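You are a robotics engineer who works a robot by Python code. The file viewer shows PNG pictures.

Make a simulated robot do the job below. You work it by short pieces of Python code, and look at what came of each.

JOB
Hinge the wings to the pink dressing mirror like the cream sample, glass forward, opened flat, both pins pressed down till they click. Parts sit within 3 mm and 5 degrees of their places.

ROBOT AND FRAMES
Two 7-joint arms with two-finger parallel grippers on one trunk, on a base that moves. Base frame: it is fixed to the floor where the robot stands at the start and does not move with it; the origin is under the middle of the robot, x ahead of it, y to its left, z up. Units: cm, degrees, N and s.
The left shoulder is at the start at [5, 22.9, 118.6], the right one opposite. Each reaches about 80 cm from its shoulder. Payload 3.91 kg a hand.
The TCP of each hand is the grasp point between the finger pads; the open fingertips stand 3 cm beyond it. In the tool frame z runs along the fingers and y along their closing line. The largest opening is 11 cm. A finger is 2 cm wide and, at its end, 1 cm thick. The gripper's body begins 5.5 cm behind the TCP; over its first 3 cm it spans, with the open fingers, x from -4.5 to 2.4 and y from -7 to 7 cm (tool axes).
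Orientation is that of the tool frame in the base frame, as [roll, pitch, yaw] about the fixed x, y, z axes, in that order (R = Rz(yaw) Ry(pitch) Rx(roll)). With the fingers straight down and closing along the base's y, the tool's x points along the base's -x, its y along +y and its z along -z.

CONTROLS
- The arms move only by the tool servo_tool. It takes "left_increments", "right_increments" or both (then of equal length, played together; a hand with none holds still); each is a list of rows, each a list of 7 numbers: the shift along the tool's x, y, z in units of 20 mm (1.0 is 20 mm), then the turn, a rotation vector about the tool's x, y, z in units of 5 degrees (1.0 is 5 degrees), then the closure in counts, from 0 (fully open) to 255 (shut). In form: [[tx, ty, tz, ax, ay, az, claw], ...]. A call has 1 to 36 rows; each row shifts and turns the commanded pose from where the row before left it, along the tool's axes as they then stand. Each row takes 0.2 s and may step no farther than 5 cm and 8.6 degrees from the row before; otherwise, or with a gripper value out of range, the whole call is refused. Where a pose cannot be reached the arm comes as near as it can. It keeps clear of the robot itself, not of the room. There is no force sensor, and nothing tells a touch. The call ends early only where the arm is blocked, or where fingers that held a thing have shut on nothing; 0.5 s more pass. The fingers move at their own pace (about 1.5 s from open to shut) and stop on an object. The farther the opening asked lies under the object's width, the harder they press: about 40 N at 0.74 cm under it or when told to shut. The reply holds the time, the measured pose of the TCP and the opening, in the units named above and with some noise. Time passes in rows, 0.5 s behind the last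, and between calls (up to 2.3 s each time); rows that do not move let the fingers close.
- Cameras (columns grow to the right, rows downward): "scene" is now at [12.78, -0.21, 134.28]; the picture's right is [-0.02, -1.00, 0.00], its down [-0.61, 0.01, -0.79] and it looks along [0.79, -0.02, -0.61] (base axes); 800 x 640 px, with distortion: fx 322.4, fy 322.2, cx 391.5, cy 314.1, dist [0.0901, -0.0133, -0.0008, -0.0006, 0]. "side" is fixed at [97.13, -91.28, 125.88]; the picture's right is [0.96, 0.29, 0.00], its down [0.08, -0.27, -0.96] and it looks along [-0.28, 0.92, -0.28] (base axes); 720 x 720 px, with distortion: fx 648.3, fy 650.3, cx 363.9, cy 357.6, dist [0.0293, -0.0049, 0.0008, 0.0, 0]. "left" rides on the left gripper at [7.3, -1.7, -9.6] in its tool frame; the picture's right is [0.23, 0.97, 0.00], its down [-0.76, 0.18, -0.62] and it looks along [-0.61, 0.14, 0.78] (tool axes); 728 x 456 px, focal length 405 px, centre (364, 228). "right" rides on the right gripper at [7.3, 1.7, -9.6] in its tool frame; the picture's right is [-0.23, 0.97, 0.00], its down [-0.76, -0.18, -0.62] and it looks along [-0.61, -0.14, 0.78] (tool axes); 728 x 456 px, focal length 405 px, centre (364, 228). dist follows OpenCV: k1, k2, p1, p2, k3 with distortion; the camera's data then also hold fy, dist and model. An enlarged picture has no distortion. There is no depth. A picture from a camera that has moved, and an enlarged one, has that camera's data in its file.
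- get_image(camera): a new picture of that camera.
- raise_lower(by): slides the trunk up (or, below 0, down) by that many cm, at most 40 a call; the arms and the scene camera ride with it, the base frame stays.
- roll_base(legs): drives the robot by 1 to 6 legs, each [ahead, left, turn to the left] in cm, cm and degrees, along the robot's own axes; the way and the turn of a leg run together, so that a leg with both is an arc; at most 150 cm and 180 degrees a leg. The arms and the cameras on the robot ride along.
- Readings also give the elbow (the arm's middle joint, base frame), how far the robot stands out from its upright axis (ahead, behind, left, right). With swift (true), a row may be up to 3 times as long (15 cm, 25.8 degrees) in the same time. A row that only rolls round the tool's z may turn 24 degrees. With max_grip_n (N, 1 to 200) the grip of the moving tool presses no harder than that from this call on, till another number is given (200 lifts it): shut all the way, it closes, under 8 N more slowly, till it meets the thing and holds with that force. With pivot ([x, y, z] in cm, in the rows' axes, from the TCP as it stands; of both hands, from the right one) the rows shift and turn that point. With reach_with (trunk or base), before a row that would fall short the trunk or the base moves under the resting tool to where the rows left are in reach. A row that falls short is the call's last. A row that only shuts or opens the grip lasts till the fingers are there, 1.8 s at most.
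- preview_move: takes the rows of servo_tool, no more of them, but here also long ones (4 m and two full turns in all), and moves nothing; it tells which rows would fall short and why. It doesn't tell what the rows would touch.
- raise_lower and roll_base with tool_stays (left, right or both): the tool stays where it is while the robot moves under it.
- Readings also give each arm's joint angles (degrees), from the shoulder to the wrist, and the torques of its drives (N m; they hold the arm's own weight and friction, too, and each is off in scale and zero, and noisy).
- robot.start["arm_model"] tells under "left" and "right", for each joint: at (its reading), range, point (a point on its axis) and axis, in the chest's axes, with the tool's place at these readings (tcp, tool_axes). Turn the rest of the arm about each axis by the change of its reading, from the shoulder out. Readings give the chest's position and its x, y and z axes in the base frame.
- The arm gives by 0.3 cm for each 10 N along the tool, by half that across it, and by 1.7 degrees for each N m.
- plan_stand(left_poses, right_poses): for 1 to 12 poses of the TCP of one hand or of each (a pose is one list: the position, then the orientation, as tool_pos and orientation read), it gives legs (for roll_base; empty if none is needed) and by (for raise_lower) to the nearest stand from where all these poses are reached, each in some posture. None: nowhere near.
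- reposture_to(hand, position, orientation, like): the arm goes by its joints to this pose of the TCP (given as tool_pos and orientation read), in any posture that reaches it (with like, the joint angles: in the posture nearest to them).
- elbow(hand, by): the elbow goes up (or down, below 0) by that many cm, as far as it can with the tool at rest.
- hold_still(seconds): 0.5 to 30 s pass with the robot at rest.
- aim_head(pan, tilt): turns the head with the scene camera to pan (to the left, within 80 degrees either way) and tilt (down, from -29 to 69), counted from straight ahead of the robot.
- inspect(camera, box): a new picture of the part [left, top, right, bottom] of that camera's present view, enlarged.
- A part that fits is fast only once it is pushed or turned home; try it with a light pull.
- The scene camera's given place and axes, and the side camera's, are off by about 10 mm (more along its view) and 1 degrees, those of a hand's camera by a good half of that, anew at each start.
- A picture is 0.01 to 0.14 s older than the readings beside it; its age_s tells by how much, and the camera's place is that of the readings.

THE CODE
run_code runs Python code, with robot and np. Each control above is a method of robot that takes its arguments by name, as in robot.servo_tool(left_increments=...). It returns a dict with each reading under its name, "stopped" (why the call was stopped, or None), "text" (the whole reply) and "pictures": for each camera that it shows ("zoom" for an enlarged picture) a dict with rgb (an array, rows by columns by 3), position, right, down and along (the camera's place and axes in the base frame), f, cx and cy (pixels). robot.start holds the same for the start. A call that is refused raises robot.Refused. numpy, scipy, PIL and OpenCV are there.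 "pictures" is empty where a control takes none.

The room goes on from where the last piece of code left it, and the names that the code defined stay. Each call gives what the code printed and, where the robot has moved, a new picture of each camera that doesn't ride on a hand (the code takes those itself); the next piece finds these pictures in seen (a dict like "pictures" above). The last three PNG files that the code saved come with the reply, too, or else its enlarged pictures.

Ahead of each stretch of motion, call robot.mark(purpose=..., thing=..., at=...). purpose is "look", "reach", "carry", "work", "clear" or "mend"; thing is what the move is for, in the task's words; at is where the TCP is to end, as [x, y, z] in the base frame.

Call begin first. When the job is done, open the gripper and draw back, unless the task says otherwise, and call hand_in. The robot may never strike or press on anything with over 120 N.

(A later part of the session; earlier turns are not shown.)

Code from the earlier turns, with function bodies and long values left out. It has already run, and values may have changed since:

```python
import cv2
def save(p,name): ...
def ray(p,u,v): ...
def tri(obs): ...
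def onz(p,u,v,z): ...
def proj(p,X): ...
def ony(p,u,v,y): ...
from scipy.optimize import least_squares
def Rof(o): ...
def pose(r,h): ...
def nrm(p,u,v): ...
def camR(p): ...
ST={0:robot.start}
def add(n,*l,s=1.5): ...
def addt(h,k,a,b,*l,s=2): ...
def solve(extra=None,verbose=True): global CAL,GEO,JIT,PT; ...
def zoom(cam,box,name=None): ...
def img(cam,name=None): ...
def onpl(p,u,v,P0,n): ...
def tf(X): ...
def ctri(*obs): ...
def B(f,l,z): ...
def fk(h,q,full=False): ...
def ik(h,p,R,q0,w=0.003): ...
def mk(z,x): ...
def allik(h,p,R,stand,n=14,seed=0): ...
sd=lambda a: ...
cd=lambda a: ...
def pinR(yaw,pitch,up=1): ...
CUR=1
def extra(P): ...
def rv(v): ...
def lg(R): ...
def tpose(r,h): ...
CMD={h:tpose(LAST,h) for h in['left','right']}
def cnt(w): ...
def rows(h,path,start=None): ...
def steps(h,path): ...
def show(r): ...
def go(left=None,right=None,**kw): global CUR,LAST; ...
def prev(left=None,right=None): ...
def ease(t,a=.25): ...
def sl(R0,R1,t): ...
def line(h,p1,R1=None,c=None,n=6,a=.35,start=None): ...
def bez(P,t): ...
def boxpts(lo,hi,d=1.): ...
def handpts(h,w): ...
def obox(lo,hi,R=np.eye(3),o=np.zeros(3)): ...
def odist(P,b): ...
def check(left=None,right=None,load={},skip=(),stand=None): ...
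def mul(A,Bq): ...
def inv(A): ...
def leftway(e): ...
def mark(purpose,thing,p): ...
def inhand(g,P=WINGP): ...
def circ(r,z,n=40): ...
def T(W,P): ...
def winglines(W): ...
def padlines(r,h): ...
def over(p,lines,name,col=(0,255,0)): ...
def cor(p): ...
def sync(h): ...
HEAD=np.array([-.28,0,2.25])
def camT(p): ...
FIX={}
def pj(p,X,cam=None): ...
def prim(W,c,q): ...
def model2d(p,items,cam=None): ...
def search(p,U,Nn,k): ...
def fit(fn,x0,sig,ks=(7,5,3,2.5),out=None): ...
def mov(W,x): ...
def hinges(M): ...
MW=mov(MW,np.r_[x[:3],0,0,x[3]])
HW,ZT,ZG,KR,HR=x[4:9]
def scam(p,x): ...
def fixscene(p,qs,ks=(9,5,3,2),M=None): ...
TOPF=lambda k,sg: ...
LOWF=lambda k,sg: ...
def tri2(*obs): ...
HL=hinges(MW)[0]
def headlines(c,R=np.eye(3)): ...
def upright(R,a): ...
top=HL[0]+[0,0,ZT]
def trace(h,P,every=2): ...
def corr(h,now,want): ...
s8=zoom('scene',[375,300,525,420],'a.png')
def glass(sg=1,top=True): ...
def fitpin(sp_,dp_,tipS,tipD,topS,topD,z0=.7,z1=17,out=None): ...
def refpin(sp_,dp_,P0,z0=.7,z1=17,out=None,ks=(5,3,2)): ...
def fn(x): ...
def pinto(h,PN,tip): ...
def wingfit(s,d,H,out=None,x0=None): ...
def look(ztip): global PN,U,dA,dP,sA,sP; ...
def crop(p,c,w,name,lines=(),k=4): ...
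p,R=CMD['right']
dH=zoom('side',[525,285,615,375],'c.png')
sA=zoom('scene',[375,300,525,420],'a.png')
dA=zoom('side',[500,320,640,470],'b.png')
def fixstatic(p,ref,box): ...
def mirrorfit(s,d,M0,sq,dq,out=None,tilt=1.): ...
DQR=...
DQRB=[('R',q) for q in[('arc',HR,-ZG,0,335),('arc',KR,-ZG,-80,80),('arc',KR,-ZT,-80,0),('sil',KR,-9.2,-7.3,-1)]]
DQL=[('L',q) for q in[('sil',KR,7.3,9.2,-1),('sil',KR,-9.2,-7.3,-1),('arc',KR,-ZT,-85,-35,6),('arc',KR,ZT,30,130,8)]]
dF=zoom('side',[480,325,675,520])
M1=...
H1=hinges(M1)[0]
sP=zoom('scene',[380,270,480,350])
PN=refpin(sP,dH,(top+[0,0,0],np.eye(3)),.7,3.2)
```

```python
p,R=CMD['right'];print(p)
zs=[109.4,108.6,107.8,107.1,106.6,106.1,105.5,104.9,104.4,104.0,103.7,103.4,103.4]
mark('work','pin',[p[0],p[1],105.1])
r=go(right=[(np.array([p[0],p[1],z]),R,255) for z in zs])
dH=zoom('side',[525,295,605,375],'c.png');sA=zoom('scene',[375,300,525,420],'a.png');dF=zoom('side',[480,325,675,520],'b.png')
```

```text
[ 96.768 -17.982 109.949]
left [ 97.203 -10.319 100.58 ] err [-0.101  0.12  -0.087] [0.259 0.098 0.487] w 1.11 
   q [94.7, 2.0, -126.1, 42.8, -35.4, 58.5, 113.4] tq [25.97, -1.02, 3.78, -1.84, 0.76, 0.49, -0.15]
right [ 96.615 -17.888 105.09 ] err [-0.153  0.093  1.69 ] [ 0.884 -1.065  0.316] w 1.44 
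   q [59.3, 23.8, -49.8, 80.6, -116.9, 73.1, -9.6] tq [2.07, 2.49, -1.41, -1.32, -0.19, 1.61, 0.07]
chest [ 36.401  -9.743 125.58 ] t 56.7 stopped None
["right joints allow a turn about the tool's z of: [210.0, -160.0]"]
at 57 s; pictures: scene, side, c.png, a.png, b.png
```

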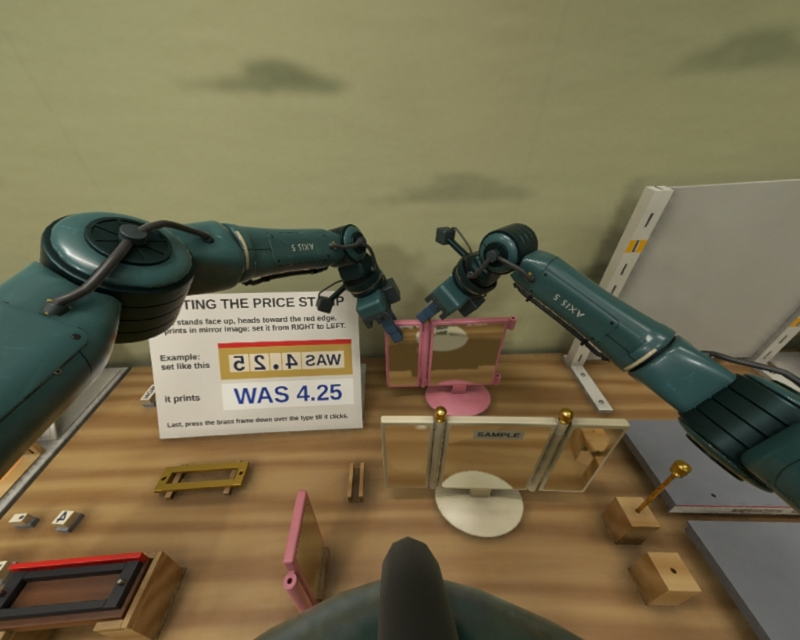

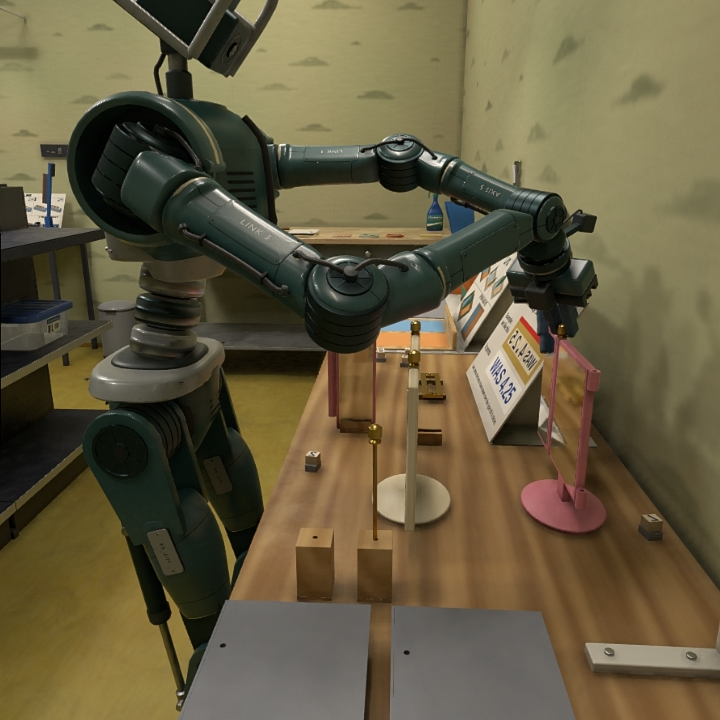

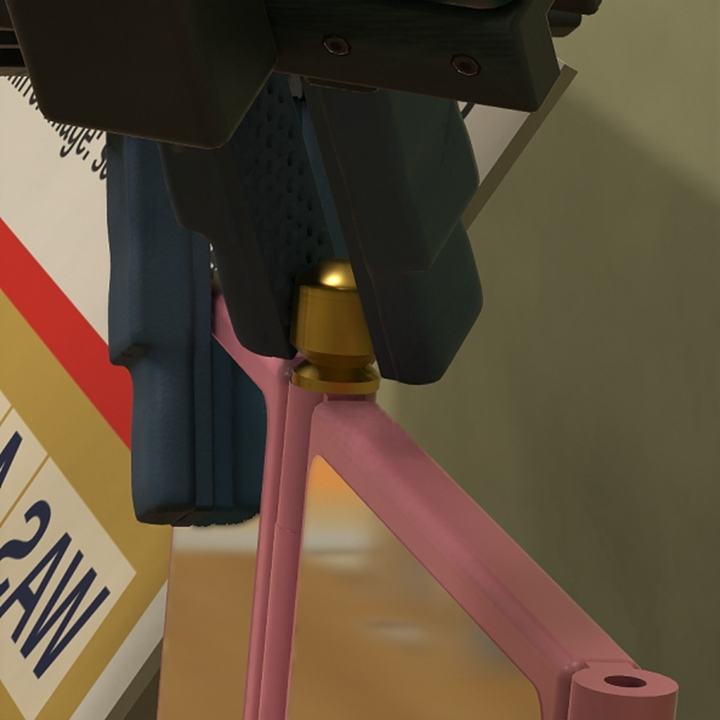

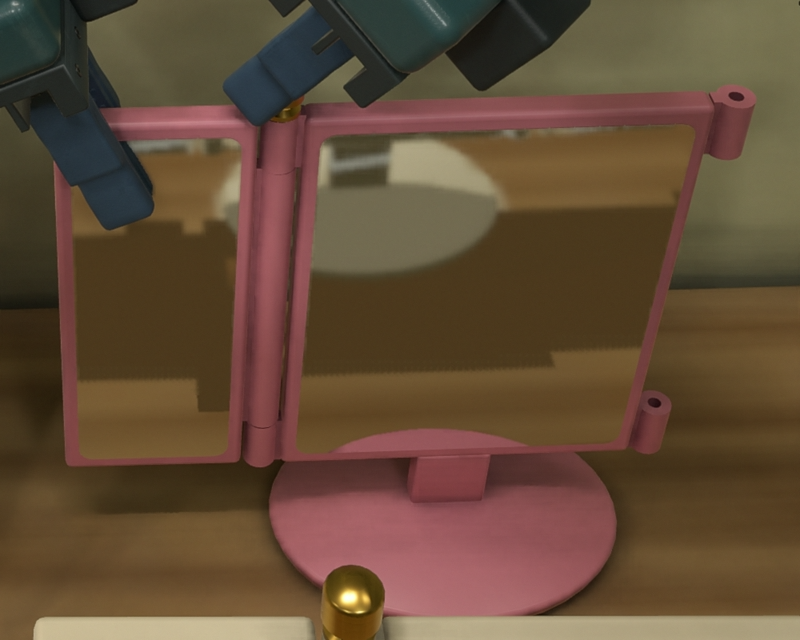

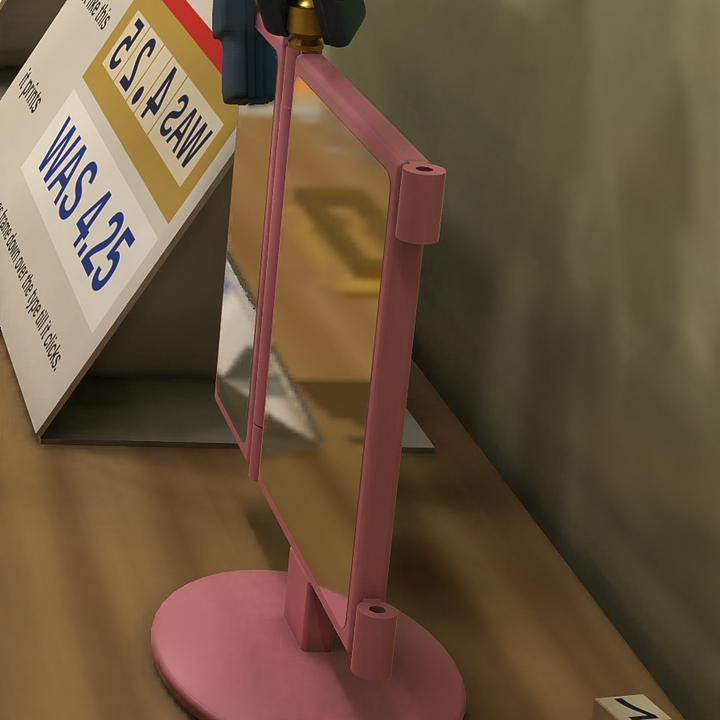

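```python
p,R=CMD['right']
r=go(right=[(np.array([p[0],p[1],z]),R,255) for z in(103.9,104.5,105.0,105.3,105.45)])
dH=zoom('side',[525,295,605,375],'c.png');crop(dH,(338,345),95,'a.png',[T(HL,circ(KR,ZT,24))])
```

```text
left [ 97.309 -10.387 100.6  ] err [ 0.005  0.052 -0.067] [0.063 0.283 0.004] w 1.11 
   q [94.8, 2.1, -125.8, 43.0, -35.2, 58.9, 112.9] tq [25.45, 0.04, 3.83, -3.27, 0.54, -0.14, 0.04]
right [ 96.792 -17.882 105.26 ] err [ 0.024  0.1   -0.19 ] [0.063 0.282 0.26 ] w 1.44 
   q [59.5, 23.1, -49.0, 80.3, -117.4, 75.3, -9.2] tq [13.93, 0.25, 6.7, 4.91, 0.46, -0.94, 0.19]
chest [ 36.751  -9.708 125.56 ] t 57.9 stopped None
["right joints allow a turn about the tool's z of: [210.0, -170.0]"]
at 58 s; pictures: scene, side, c.png, a.png
```

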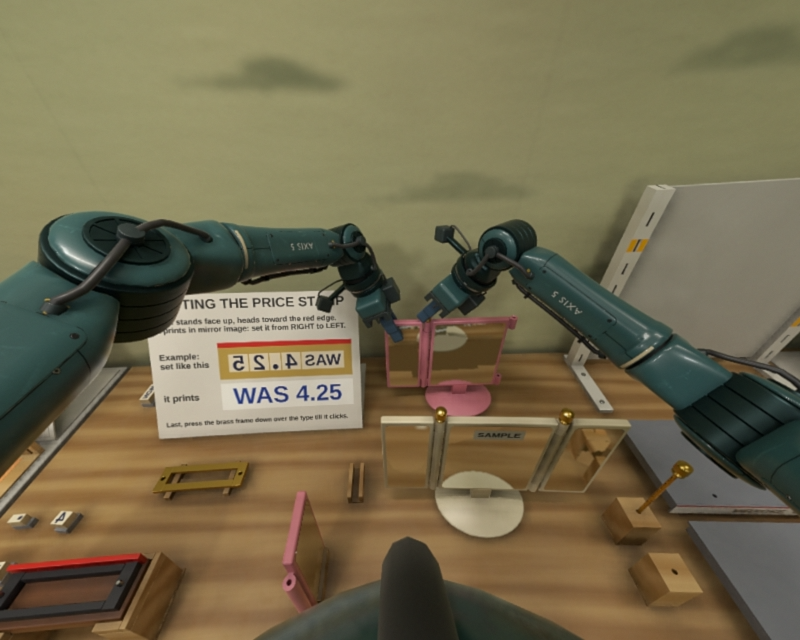

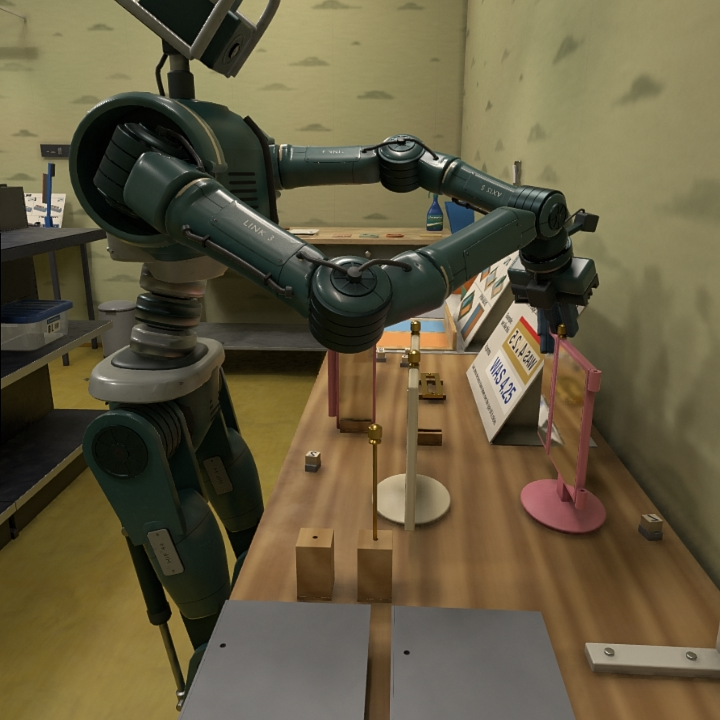

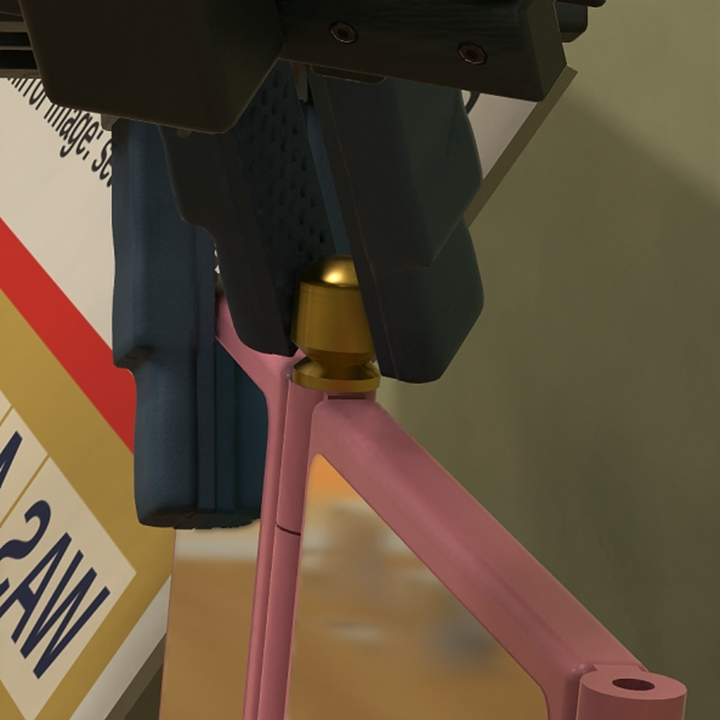

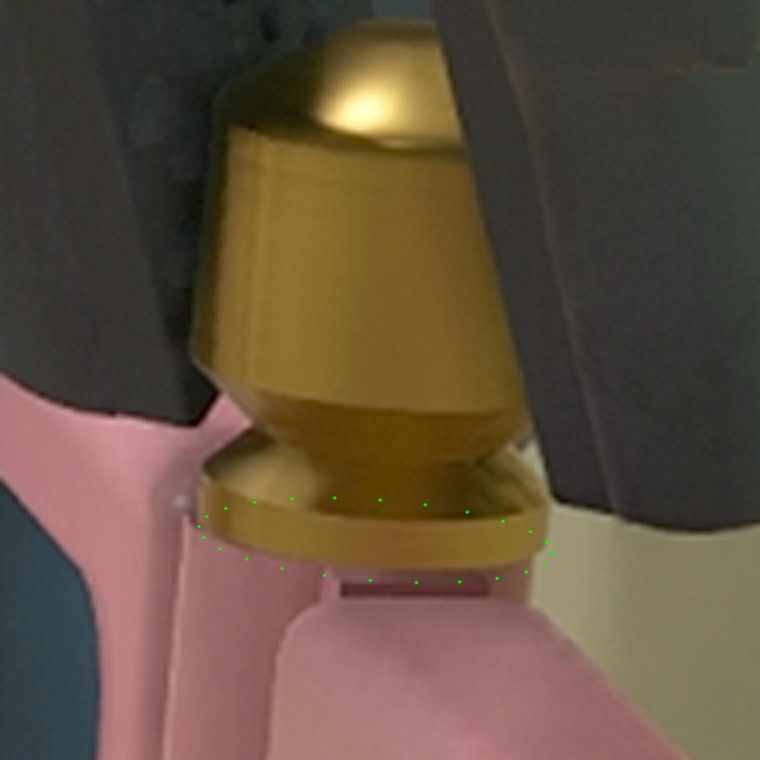

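```python
r=go(right=[(np.array([p[0],p[1],z]),R,255) for z in(105.6,105.75)])
dH=zoom('side',[525,295,605,375],'c.png');crop(dH,(338,345),95,'a.png',[T(HL,circ(KR,ZT,24))])
```

```text
left [ 97.343 -10.375 100.6  ] err [ 0.039  0.064 -0.067] [-0.037  0.285  0.004] w 1.11 
   q [94.8, 2.1, -125.8, 42.9, -35.2, 58.9, 112.8] tq [25.1, 0.73, 2.96, -2.54, 0.31, -0.37, 0.06]
right [ 96.64  -17.874 105.44 ] err [-0.128  0.108 -0.31 ] [-0.044  0.157  0.146] w 1.44 
   q [60.0, 23.0, -49.0, 80.4, -117.4, 75.8, -8.9] tq [14.3, -0.4, 7.43, 5.82, 0.64, -1.52, 0.27]
chest [ 36.773  -9.703 125.58 ] t 58.7 stopped None
["right joints allow a turn about the tool's z of: [210.0, -170.0]"]
at 59 s; pictures: scene, side, c.png, a.png
```

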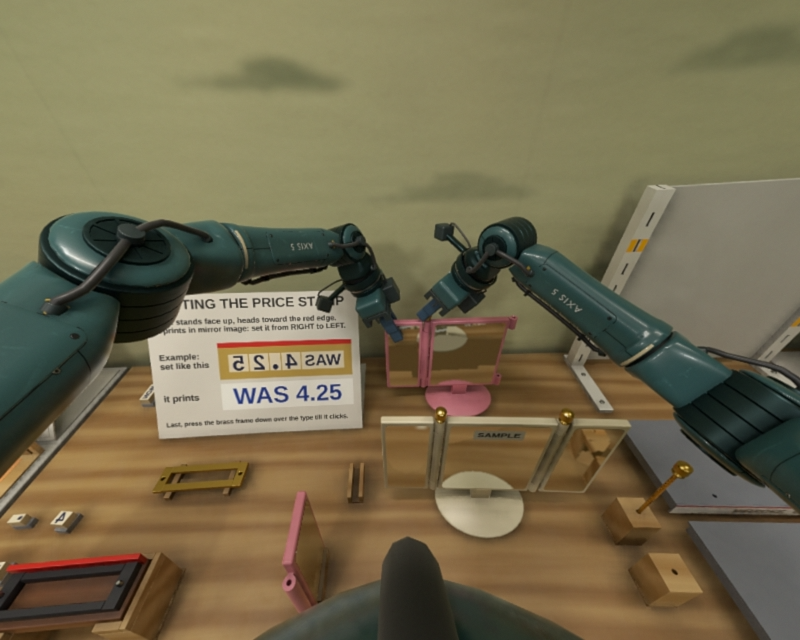

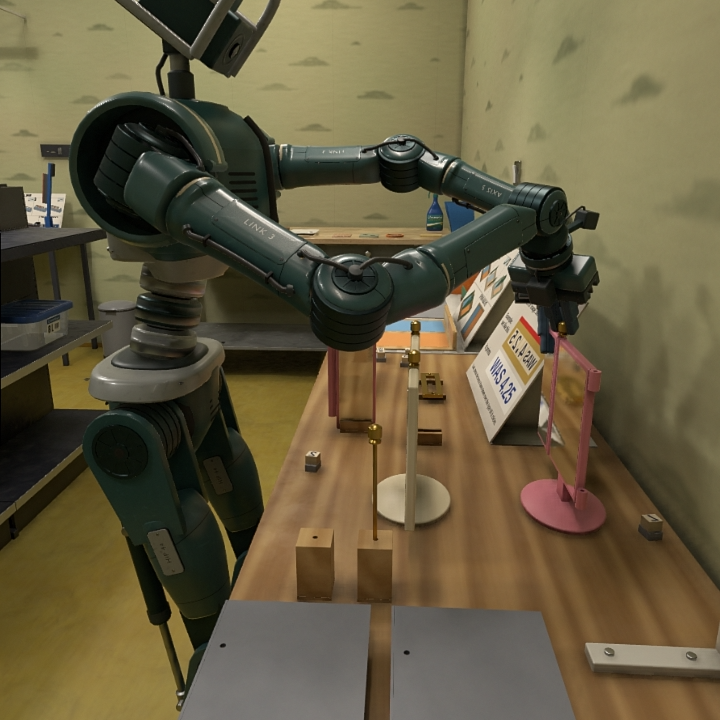

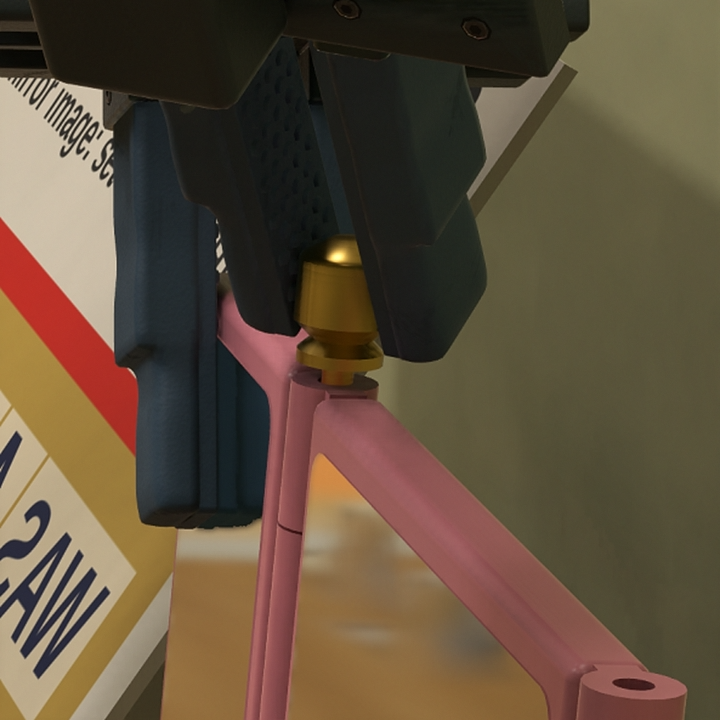

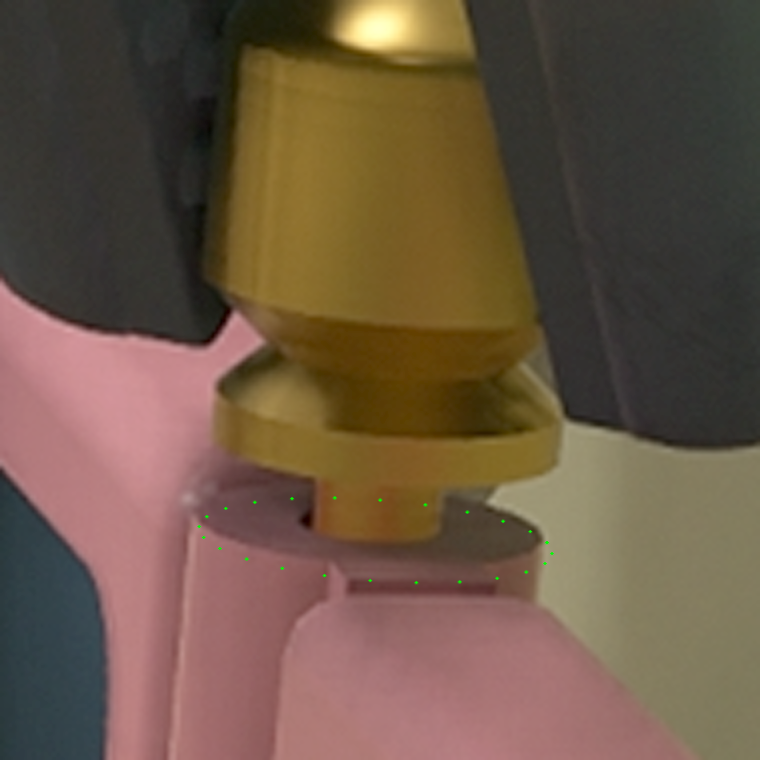

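```python
mark('work','pin',[p[0],p[1],113])
r=go(right=[(np.array([p[0]-.03,p[1],z]),R,255) for z in(106.4,107.7,109.2,110.7,112.1,113.0,113.4)])
dH=zoom('side',[510,255,630,375],'c.png')
def force(r,h,base):
    q=np.array(r[h+'_joint angles']);J=np.stack([(T(fk(h,q+np.eye(7)[i]*.1),HEAD)[0]-T(fk(h,q),HEAD)[0])/np.radians(.1)/100 for i in range(7)],0)
    w=1/np.array([.5,.6,.35,.35,.12,.12,.05]);return np.linalg.lstsq(J*w[:,None],(np.array(r[h+'_joint torques'])-base)*w,rcond=None)[0]
for k in range(8,CUR+1): print(k,tpose(ST[k],'right')[0][2],force(ST[k],'right',np.array([11.7,.7,5.3,3,.25,-.43,.12])))
```

```text
left [ 97.256 -10.353 100.55 ] err [-0.048  0.086 -0.117] [-0.039  0.194  0.046] w 1.11 
   q [94.8, 2.2, -125.8, 43.1, -35.2, 58.7, 112.8] tq [24.21, -0.39, 2.81, -2.24, 0.32, -0.31, 0.01]
right [ 96.564 -17.844 113.17 ] err [-0.173  0.137 -0.23 ] [-0.174  0.16   0.19 ] w 1.44 
   q [68.2, 22.3, -47.4, 80.5, -113.6, 83.4, -6.2] tq [14.74, -0.08, 7.62, 4.34, 0.53, -1.54, 0.25]
chest [ 36.746  -9.686 125.58 ] t 60.4 stopped None
["right joints allow a turn about the tool's z of: [200.0, -170.0]"]
8 100.27 [-11.79  -10.956   6.503]
9 124.87 [ 2.266  0.025 -0.929]
10 124.86 [ 1.251 -0.369 -0.336]
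11 124.0 [ 2.072  0.253 -1.052]
12 123.48 [ 1.266 -0.038 -0.725]
13 118.48 [0.127 0.009 0.153]
14 106.64 [-1.936 -0.685 -5.986]
15 105.21 [-1.489 -0.496 -5.597]
16 105.09 [  0.154   0.942 -12.977]
17 105.45 [0.133 1.988 5.952]
18 105.45 [-0.211  1.064  5.985]
19 107.66 [-0.641  0.302  7.604]
20 109.69 [0.323 0.816 6.51 ]
21 105.09 [  0.873   0.308 -18.399]
22 105.26 [-0.92   0.398  4.909]
23 105.44 [0.094 2.394 6.326]
24 113.17 [1.004 1.923 6.004]
at 60 s; pictures: scene, side, c.png
```

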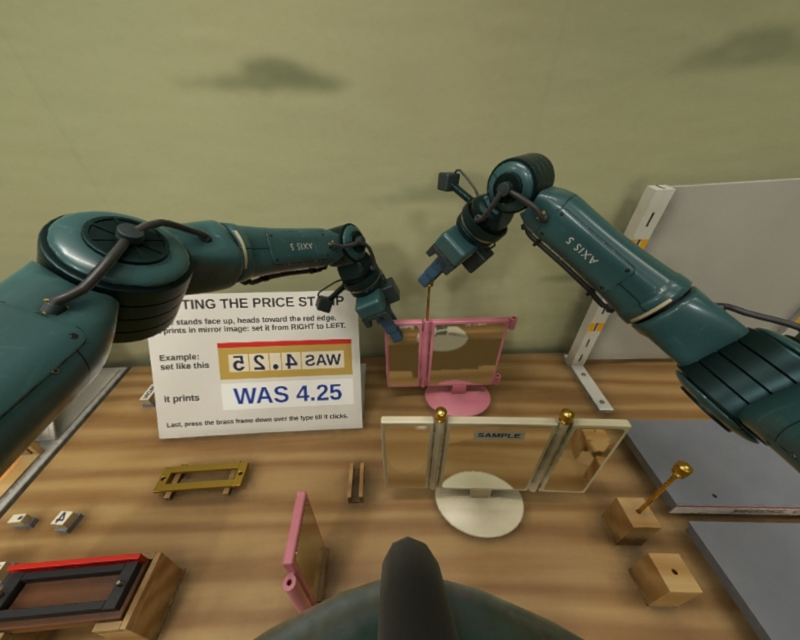

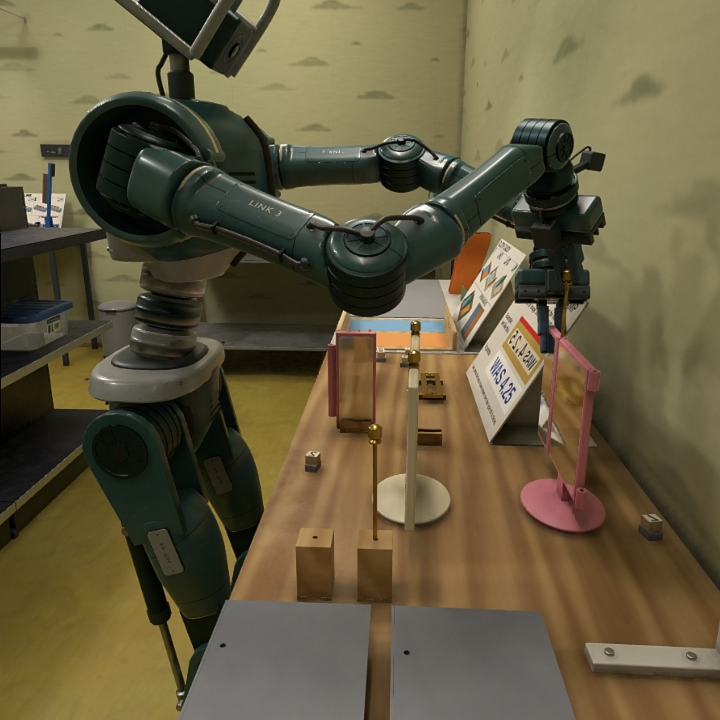

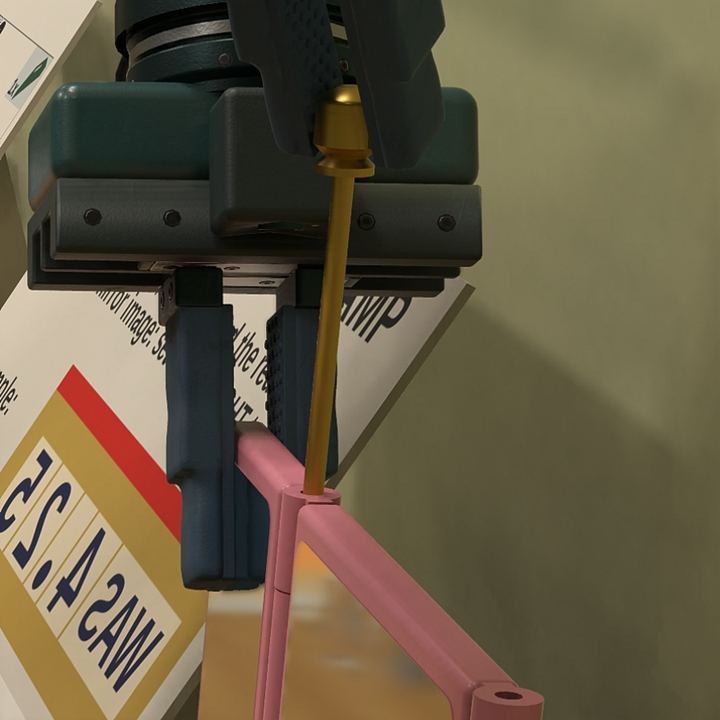

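```python
p,R=CMD['right'];BASE=np.array([11.7,.7,5.3,3,.25,-.43,.12])
mark('work','pin',[p[0],p[1],118.6])
r=go(right=[(np.array([p[0],p[1],z]),R,255) for z in(114,115.3,116.8,118.1,118.7)])
print(force(r,'right',BASE))
dH=zoom('side',[495,215,655,375],'c.png');sA=zoom('scene',[375,300,525,420],'a.png');dA=zoom('side',[500,320,640,470],'b.png')
```

```text
left [ 97.21  -10.331 100.5  ] err [-0.094  0.108 -0.167] [0.061 0.192 0.046] w 1.11 
   q [94.8, 2.1, -125.9, 43.0, -35.3, 58.8, 112.9] tq [26.46, -0.79, 3.65, -2.71, 0.75, -0.45, 0.05]
right [ 96.507 -17.788 118.52 ] err [-0.231  0.193 -0.18 ] [-0.098  0.095  0.19 ] w 1.44 
   q [74.2, 21.2, -46.2, 78.8, -111.0, 87.9, -5.0] tq [11.78, 1.42, 5.83, 2.44, 0.46, -0.43, 0.11]
chest [ 36.719  -9.669 125.58 ] t 61.8 stopped None
["right joints allow a turn about the tool's z of: [200.0, -170.0]"]
[-0.595 -0.453  0.662]
at 62 s; pictures: scene, side, c.png, a.png, b.png
```

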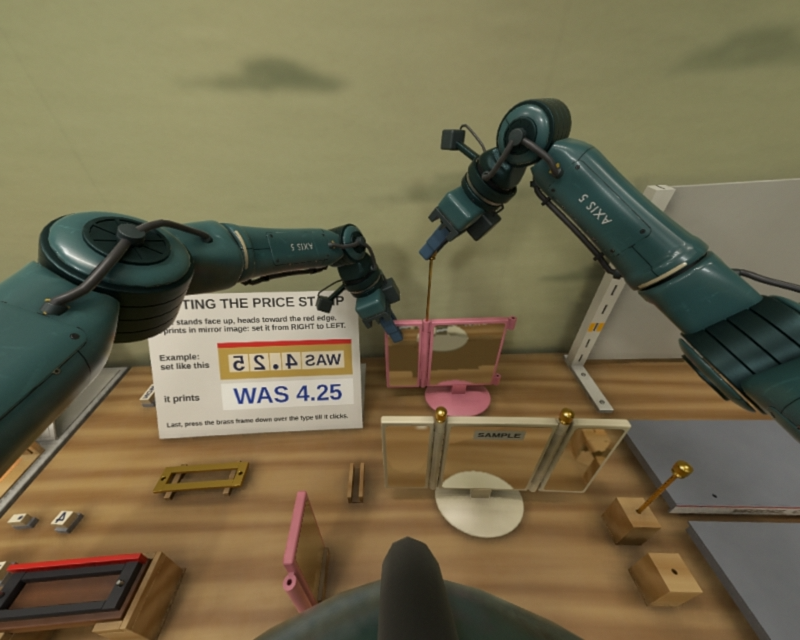

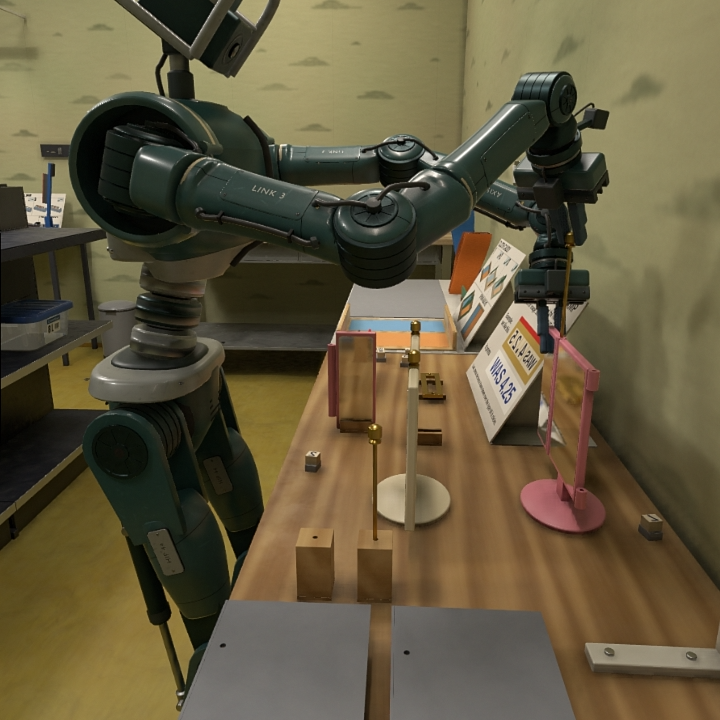

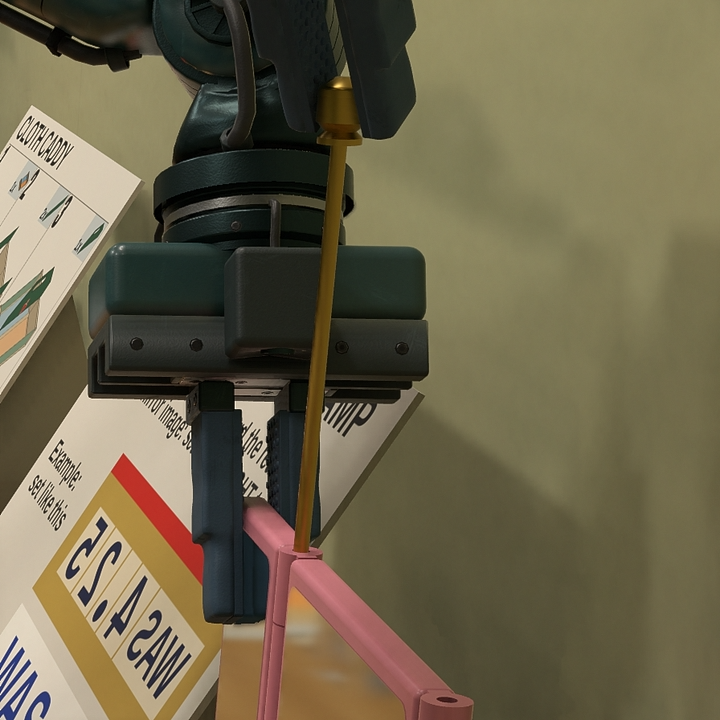

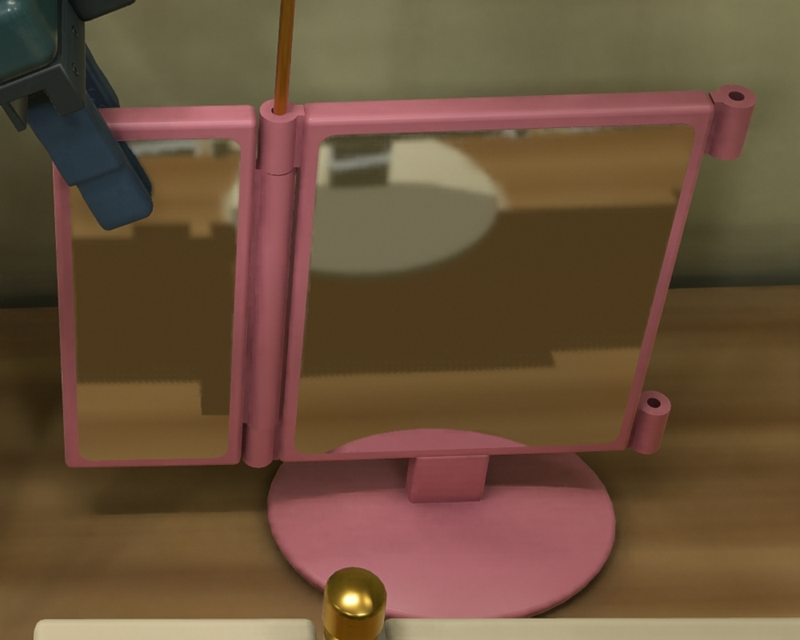

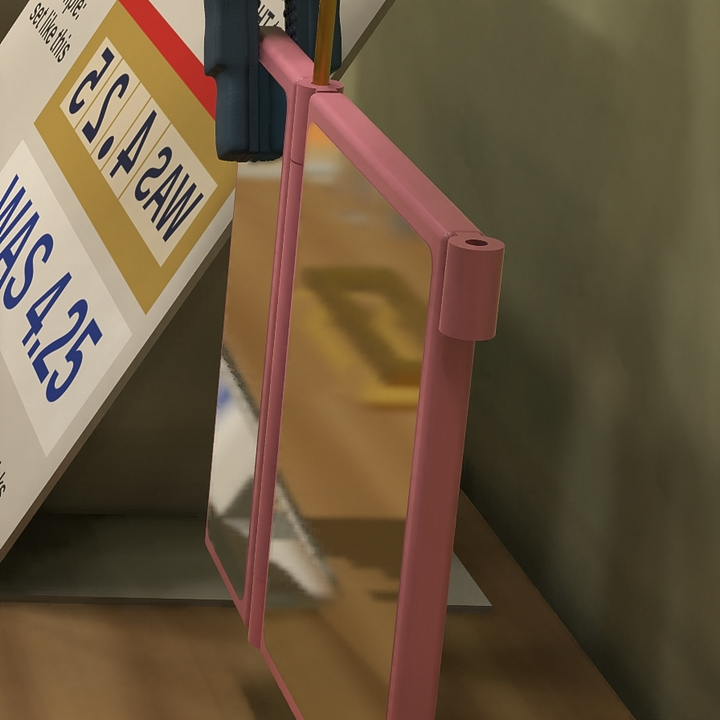

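```python
sh=fixstatic(sA,s8,(315,560,395,632));print(sh)
FIX['scene',CUR]=np.zeros(3)
def fixby(p,ref,box):
    sh=fixstatic(p,ref,box);c=np.array([(box[0]+box[2])/2,(box[1]+box[3])/2]);FIX[p['cam'],p['st']]=np.zeros(3)
    o,R=camT(ref);X=o+R@np.r_[(c-[ref['cx'],ref['cy']])/ref['f'],1]*55
    s=least_squares(lambda x:np.r_[pj(p,X,scam(p,x))[0]-(c+sh),100*(x[2]-FIX[ref['cam'],ref['st']][2])],[0,0,0]);FIX[p['cam'],p['st']]=s.x
fixby(sA,s8,(315,560,395,632))
dF=zoom('side',[480,325,675,520])
SQ=TOPF('R',1)+LOWF('R',1)+[('L',('arc',KR,-ZT,-60,60)),('L',('arc',KR,ZG,-60,60)),('L',('arc',KR,ZT,-150,-60))]
M1=mirrorfit(sA,dF,mov(MW,np.array([-.03,.2,0,0,0,.3])),SQ,DQR+DQRB+DQL)
H1=hinges(M1)[0];U=wingfit(sA,dA,H1)
sP=zoom('scene',[345,195,520,335]);t1=T(H1,[0,0,ZT])[0];PN=refpin(sP,dH,(t1,np.eye(3)),1,12);print('pin',PN[0]-t1,np.degrees(PN[1][:2,2]),'head off',T(PN,[0,0,14.7])[0]-t1, 'hinge moved',t1-top)
```

```text
[ 0.216 -0.261]
fit med 0.25 n 276 of 282 sd [0.011 0.035 0.016 0.044 0.036 0.039 0.013 0.031 0.034]
mirror [-0.017  0.028  0.01   0.007  0.041 -0.014  0.004  0.005  0.003]
fit med 0.25 n 141 of 142 sd [0.008 0.01  0.017 0.12  0.059 0.113]
wing [-0.022 -0.083 -0.075] [-0.025  0.136 -0.495] top [-0.006 -0.08 ] bot [-0.039 -0.086]
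fit med 0.25 n 95 of 101 sd [0.018 0.016 0.125 0.138 0.006]
r 0.2468768586534461
pin [-0.012 -0.037  0.   ] [ 0.138 -0.351] head off [ 0.024 -0.127 14.7  ] hinge moved [-0.081  0.227  0.011]
at 62 s; pictures: 174_zoom.png, 175_zoom.png
```

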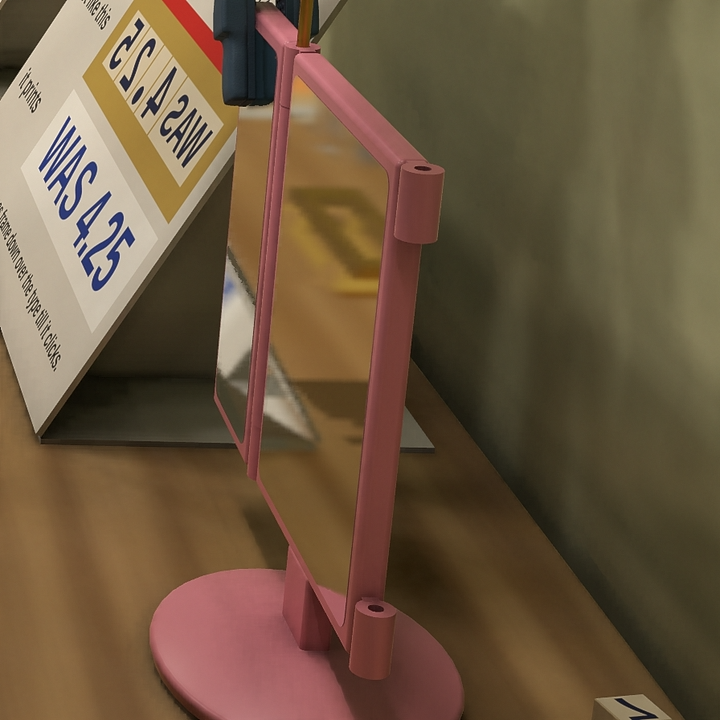

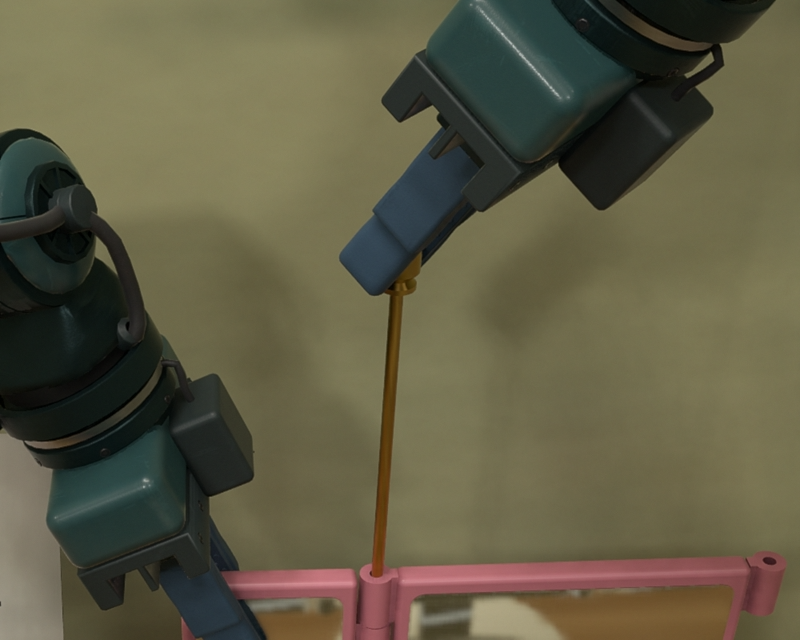

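```python
p,R=CMD['right']
zs=[118.1,116.8,115.2,113.6,112,110.4,108.9,107.7,106.9,106.3,105.7,105.0,104.3,103.6,103.0,102.5,102.5]
mark('work','pin',[p[0],p[1],105.1])
r=go(right=[(np.array([p[0],p[1]+.06,z]),R,255) for z in zs]);print(force(r,'right',BASE))
dH=zoom('side',[525,295,605,375],'c.png');sA=zoom('scene',[375,300,525,420],'a.png');dF=zoom('side',[480,325,700,545],'b.png')
```

```text
left [ 97.116 -10.214 100.61 ] err [-0.188  0.225 -0.057] [ 0.355 -0.177  0.611] w 1.11 
   q [94.7, 1.9, -126.1, 42.8, -35.4, 58.6, 113.5] tq [26.8, -2.27, 4.85, -1.54, 1.35, 0.23, -0.15]
right [ 96.602 -17.699 104.68 ] err [-0.136  0.223  2.18 ] [ 1.626 -1.583  0.573] w 1.46 
   q [58.3, 23.7, -49.2, 80.7, -117.2, 72.2, -10.1] tq [-2.68, 3.37, -5.36, -5.48, -0.55, 3.21, 0.03]
chest [ 36.241  -9.723 125.57 ] t 65.4 stopped None
["right joints allow a turn about the tool's z of: [210.0, -160.0]"]
[  0.956  -0.965 -29.415]
at 65 s; pictures: scene, side, c.png, a.png, b.png
```

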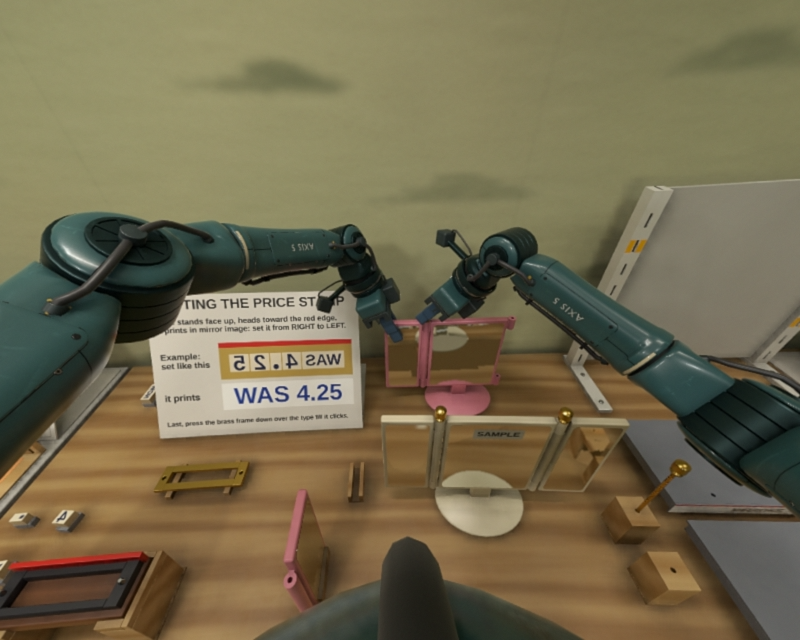

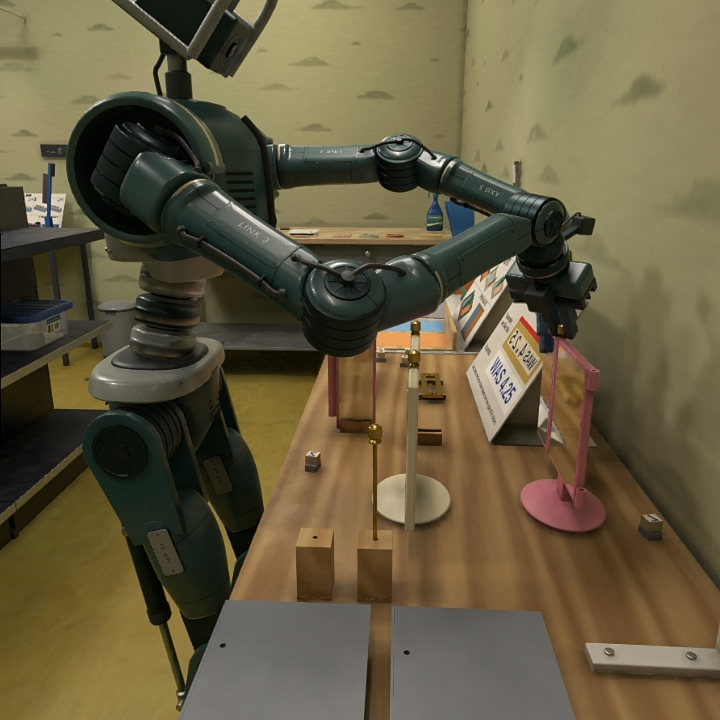

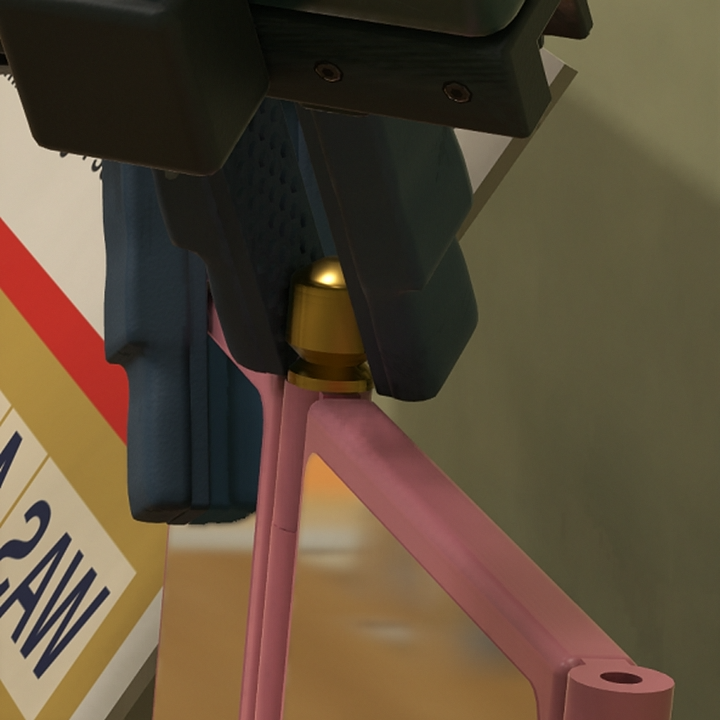

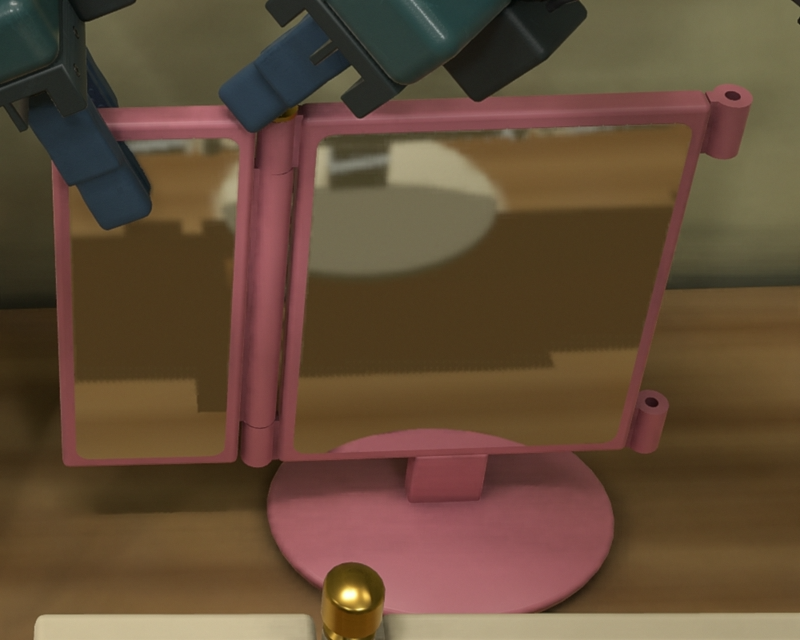

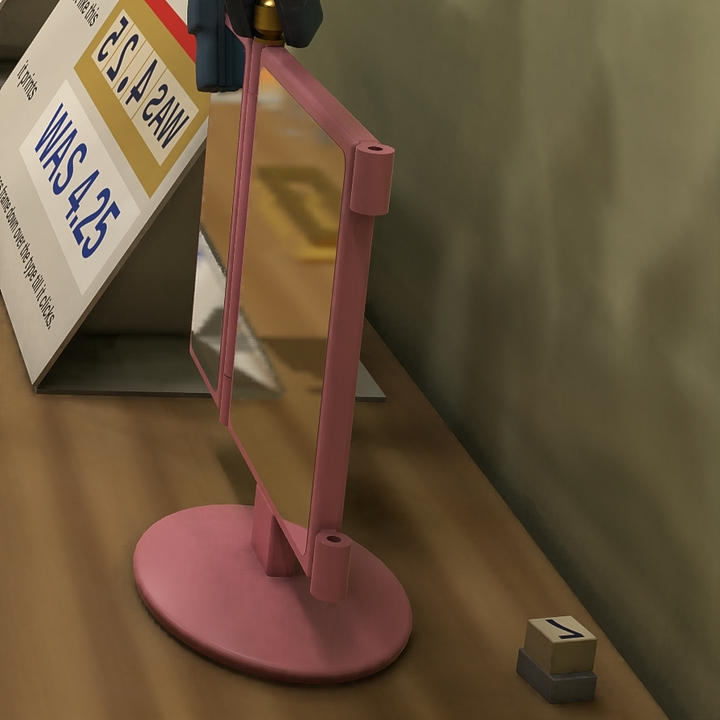

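```python
p,R=CMD['right']
r=go(right=[(np.array([p[0],p[1],z]),R,255) for z in(103.1,103.9,104.5,104.8,104.95)]);print(force(r,'right',BASE))
dH=zoom('side',[525,295,605,375],'c.png');crop(dH,(338,345),95,'a.png')
```

```text
left [ 97.106 -10.335 100.6  ] err [-0.198  0.104 -0.067] [0.361 0.186 0.046] w 1.11 
   q [94.9, 2.0, -125.9, 42.9, -35.3, 59.0, 113.0] tq [25.66, -0.71, 3.96, -2.97, 0.78, -0.37, -0.04]
right [ 96.63  -17.748 104.74 ] err [-0.107  0.174 -0.21 ] [0.29  0.086 0.16 ] w 1.44 
   q [59.6, 23.3, -49.8, 80.1, -117.0, 74.4, -9.3] tq [12.33, 1.73, 6.34, 3.26, 0.15, -0.33, 0.23]
chest [ 36.578  -9.737 125.53 ] t 66.6 stopped None
["right joints allow a turn about the tool's z of: [210.0, -170.0]"]
[-1.156 -2.106  2.363]
at 67 s; pictures: scene, side, c.png, a.png
```

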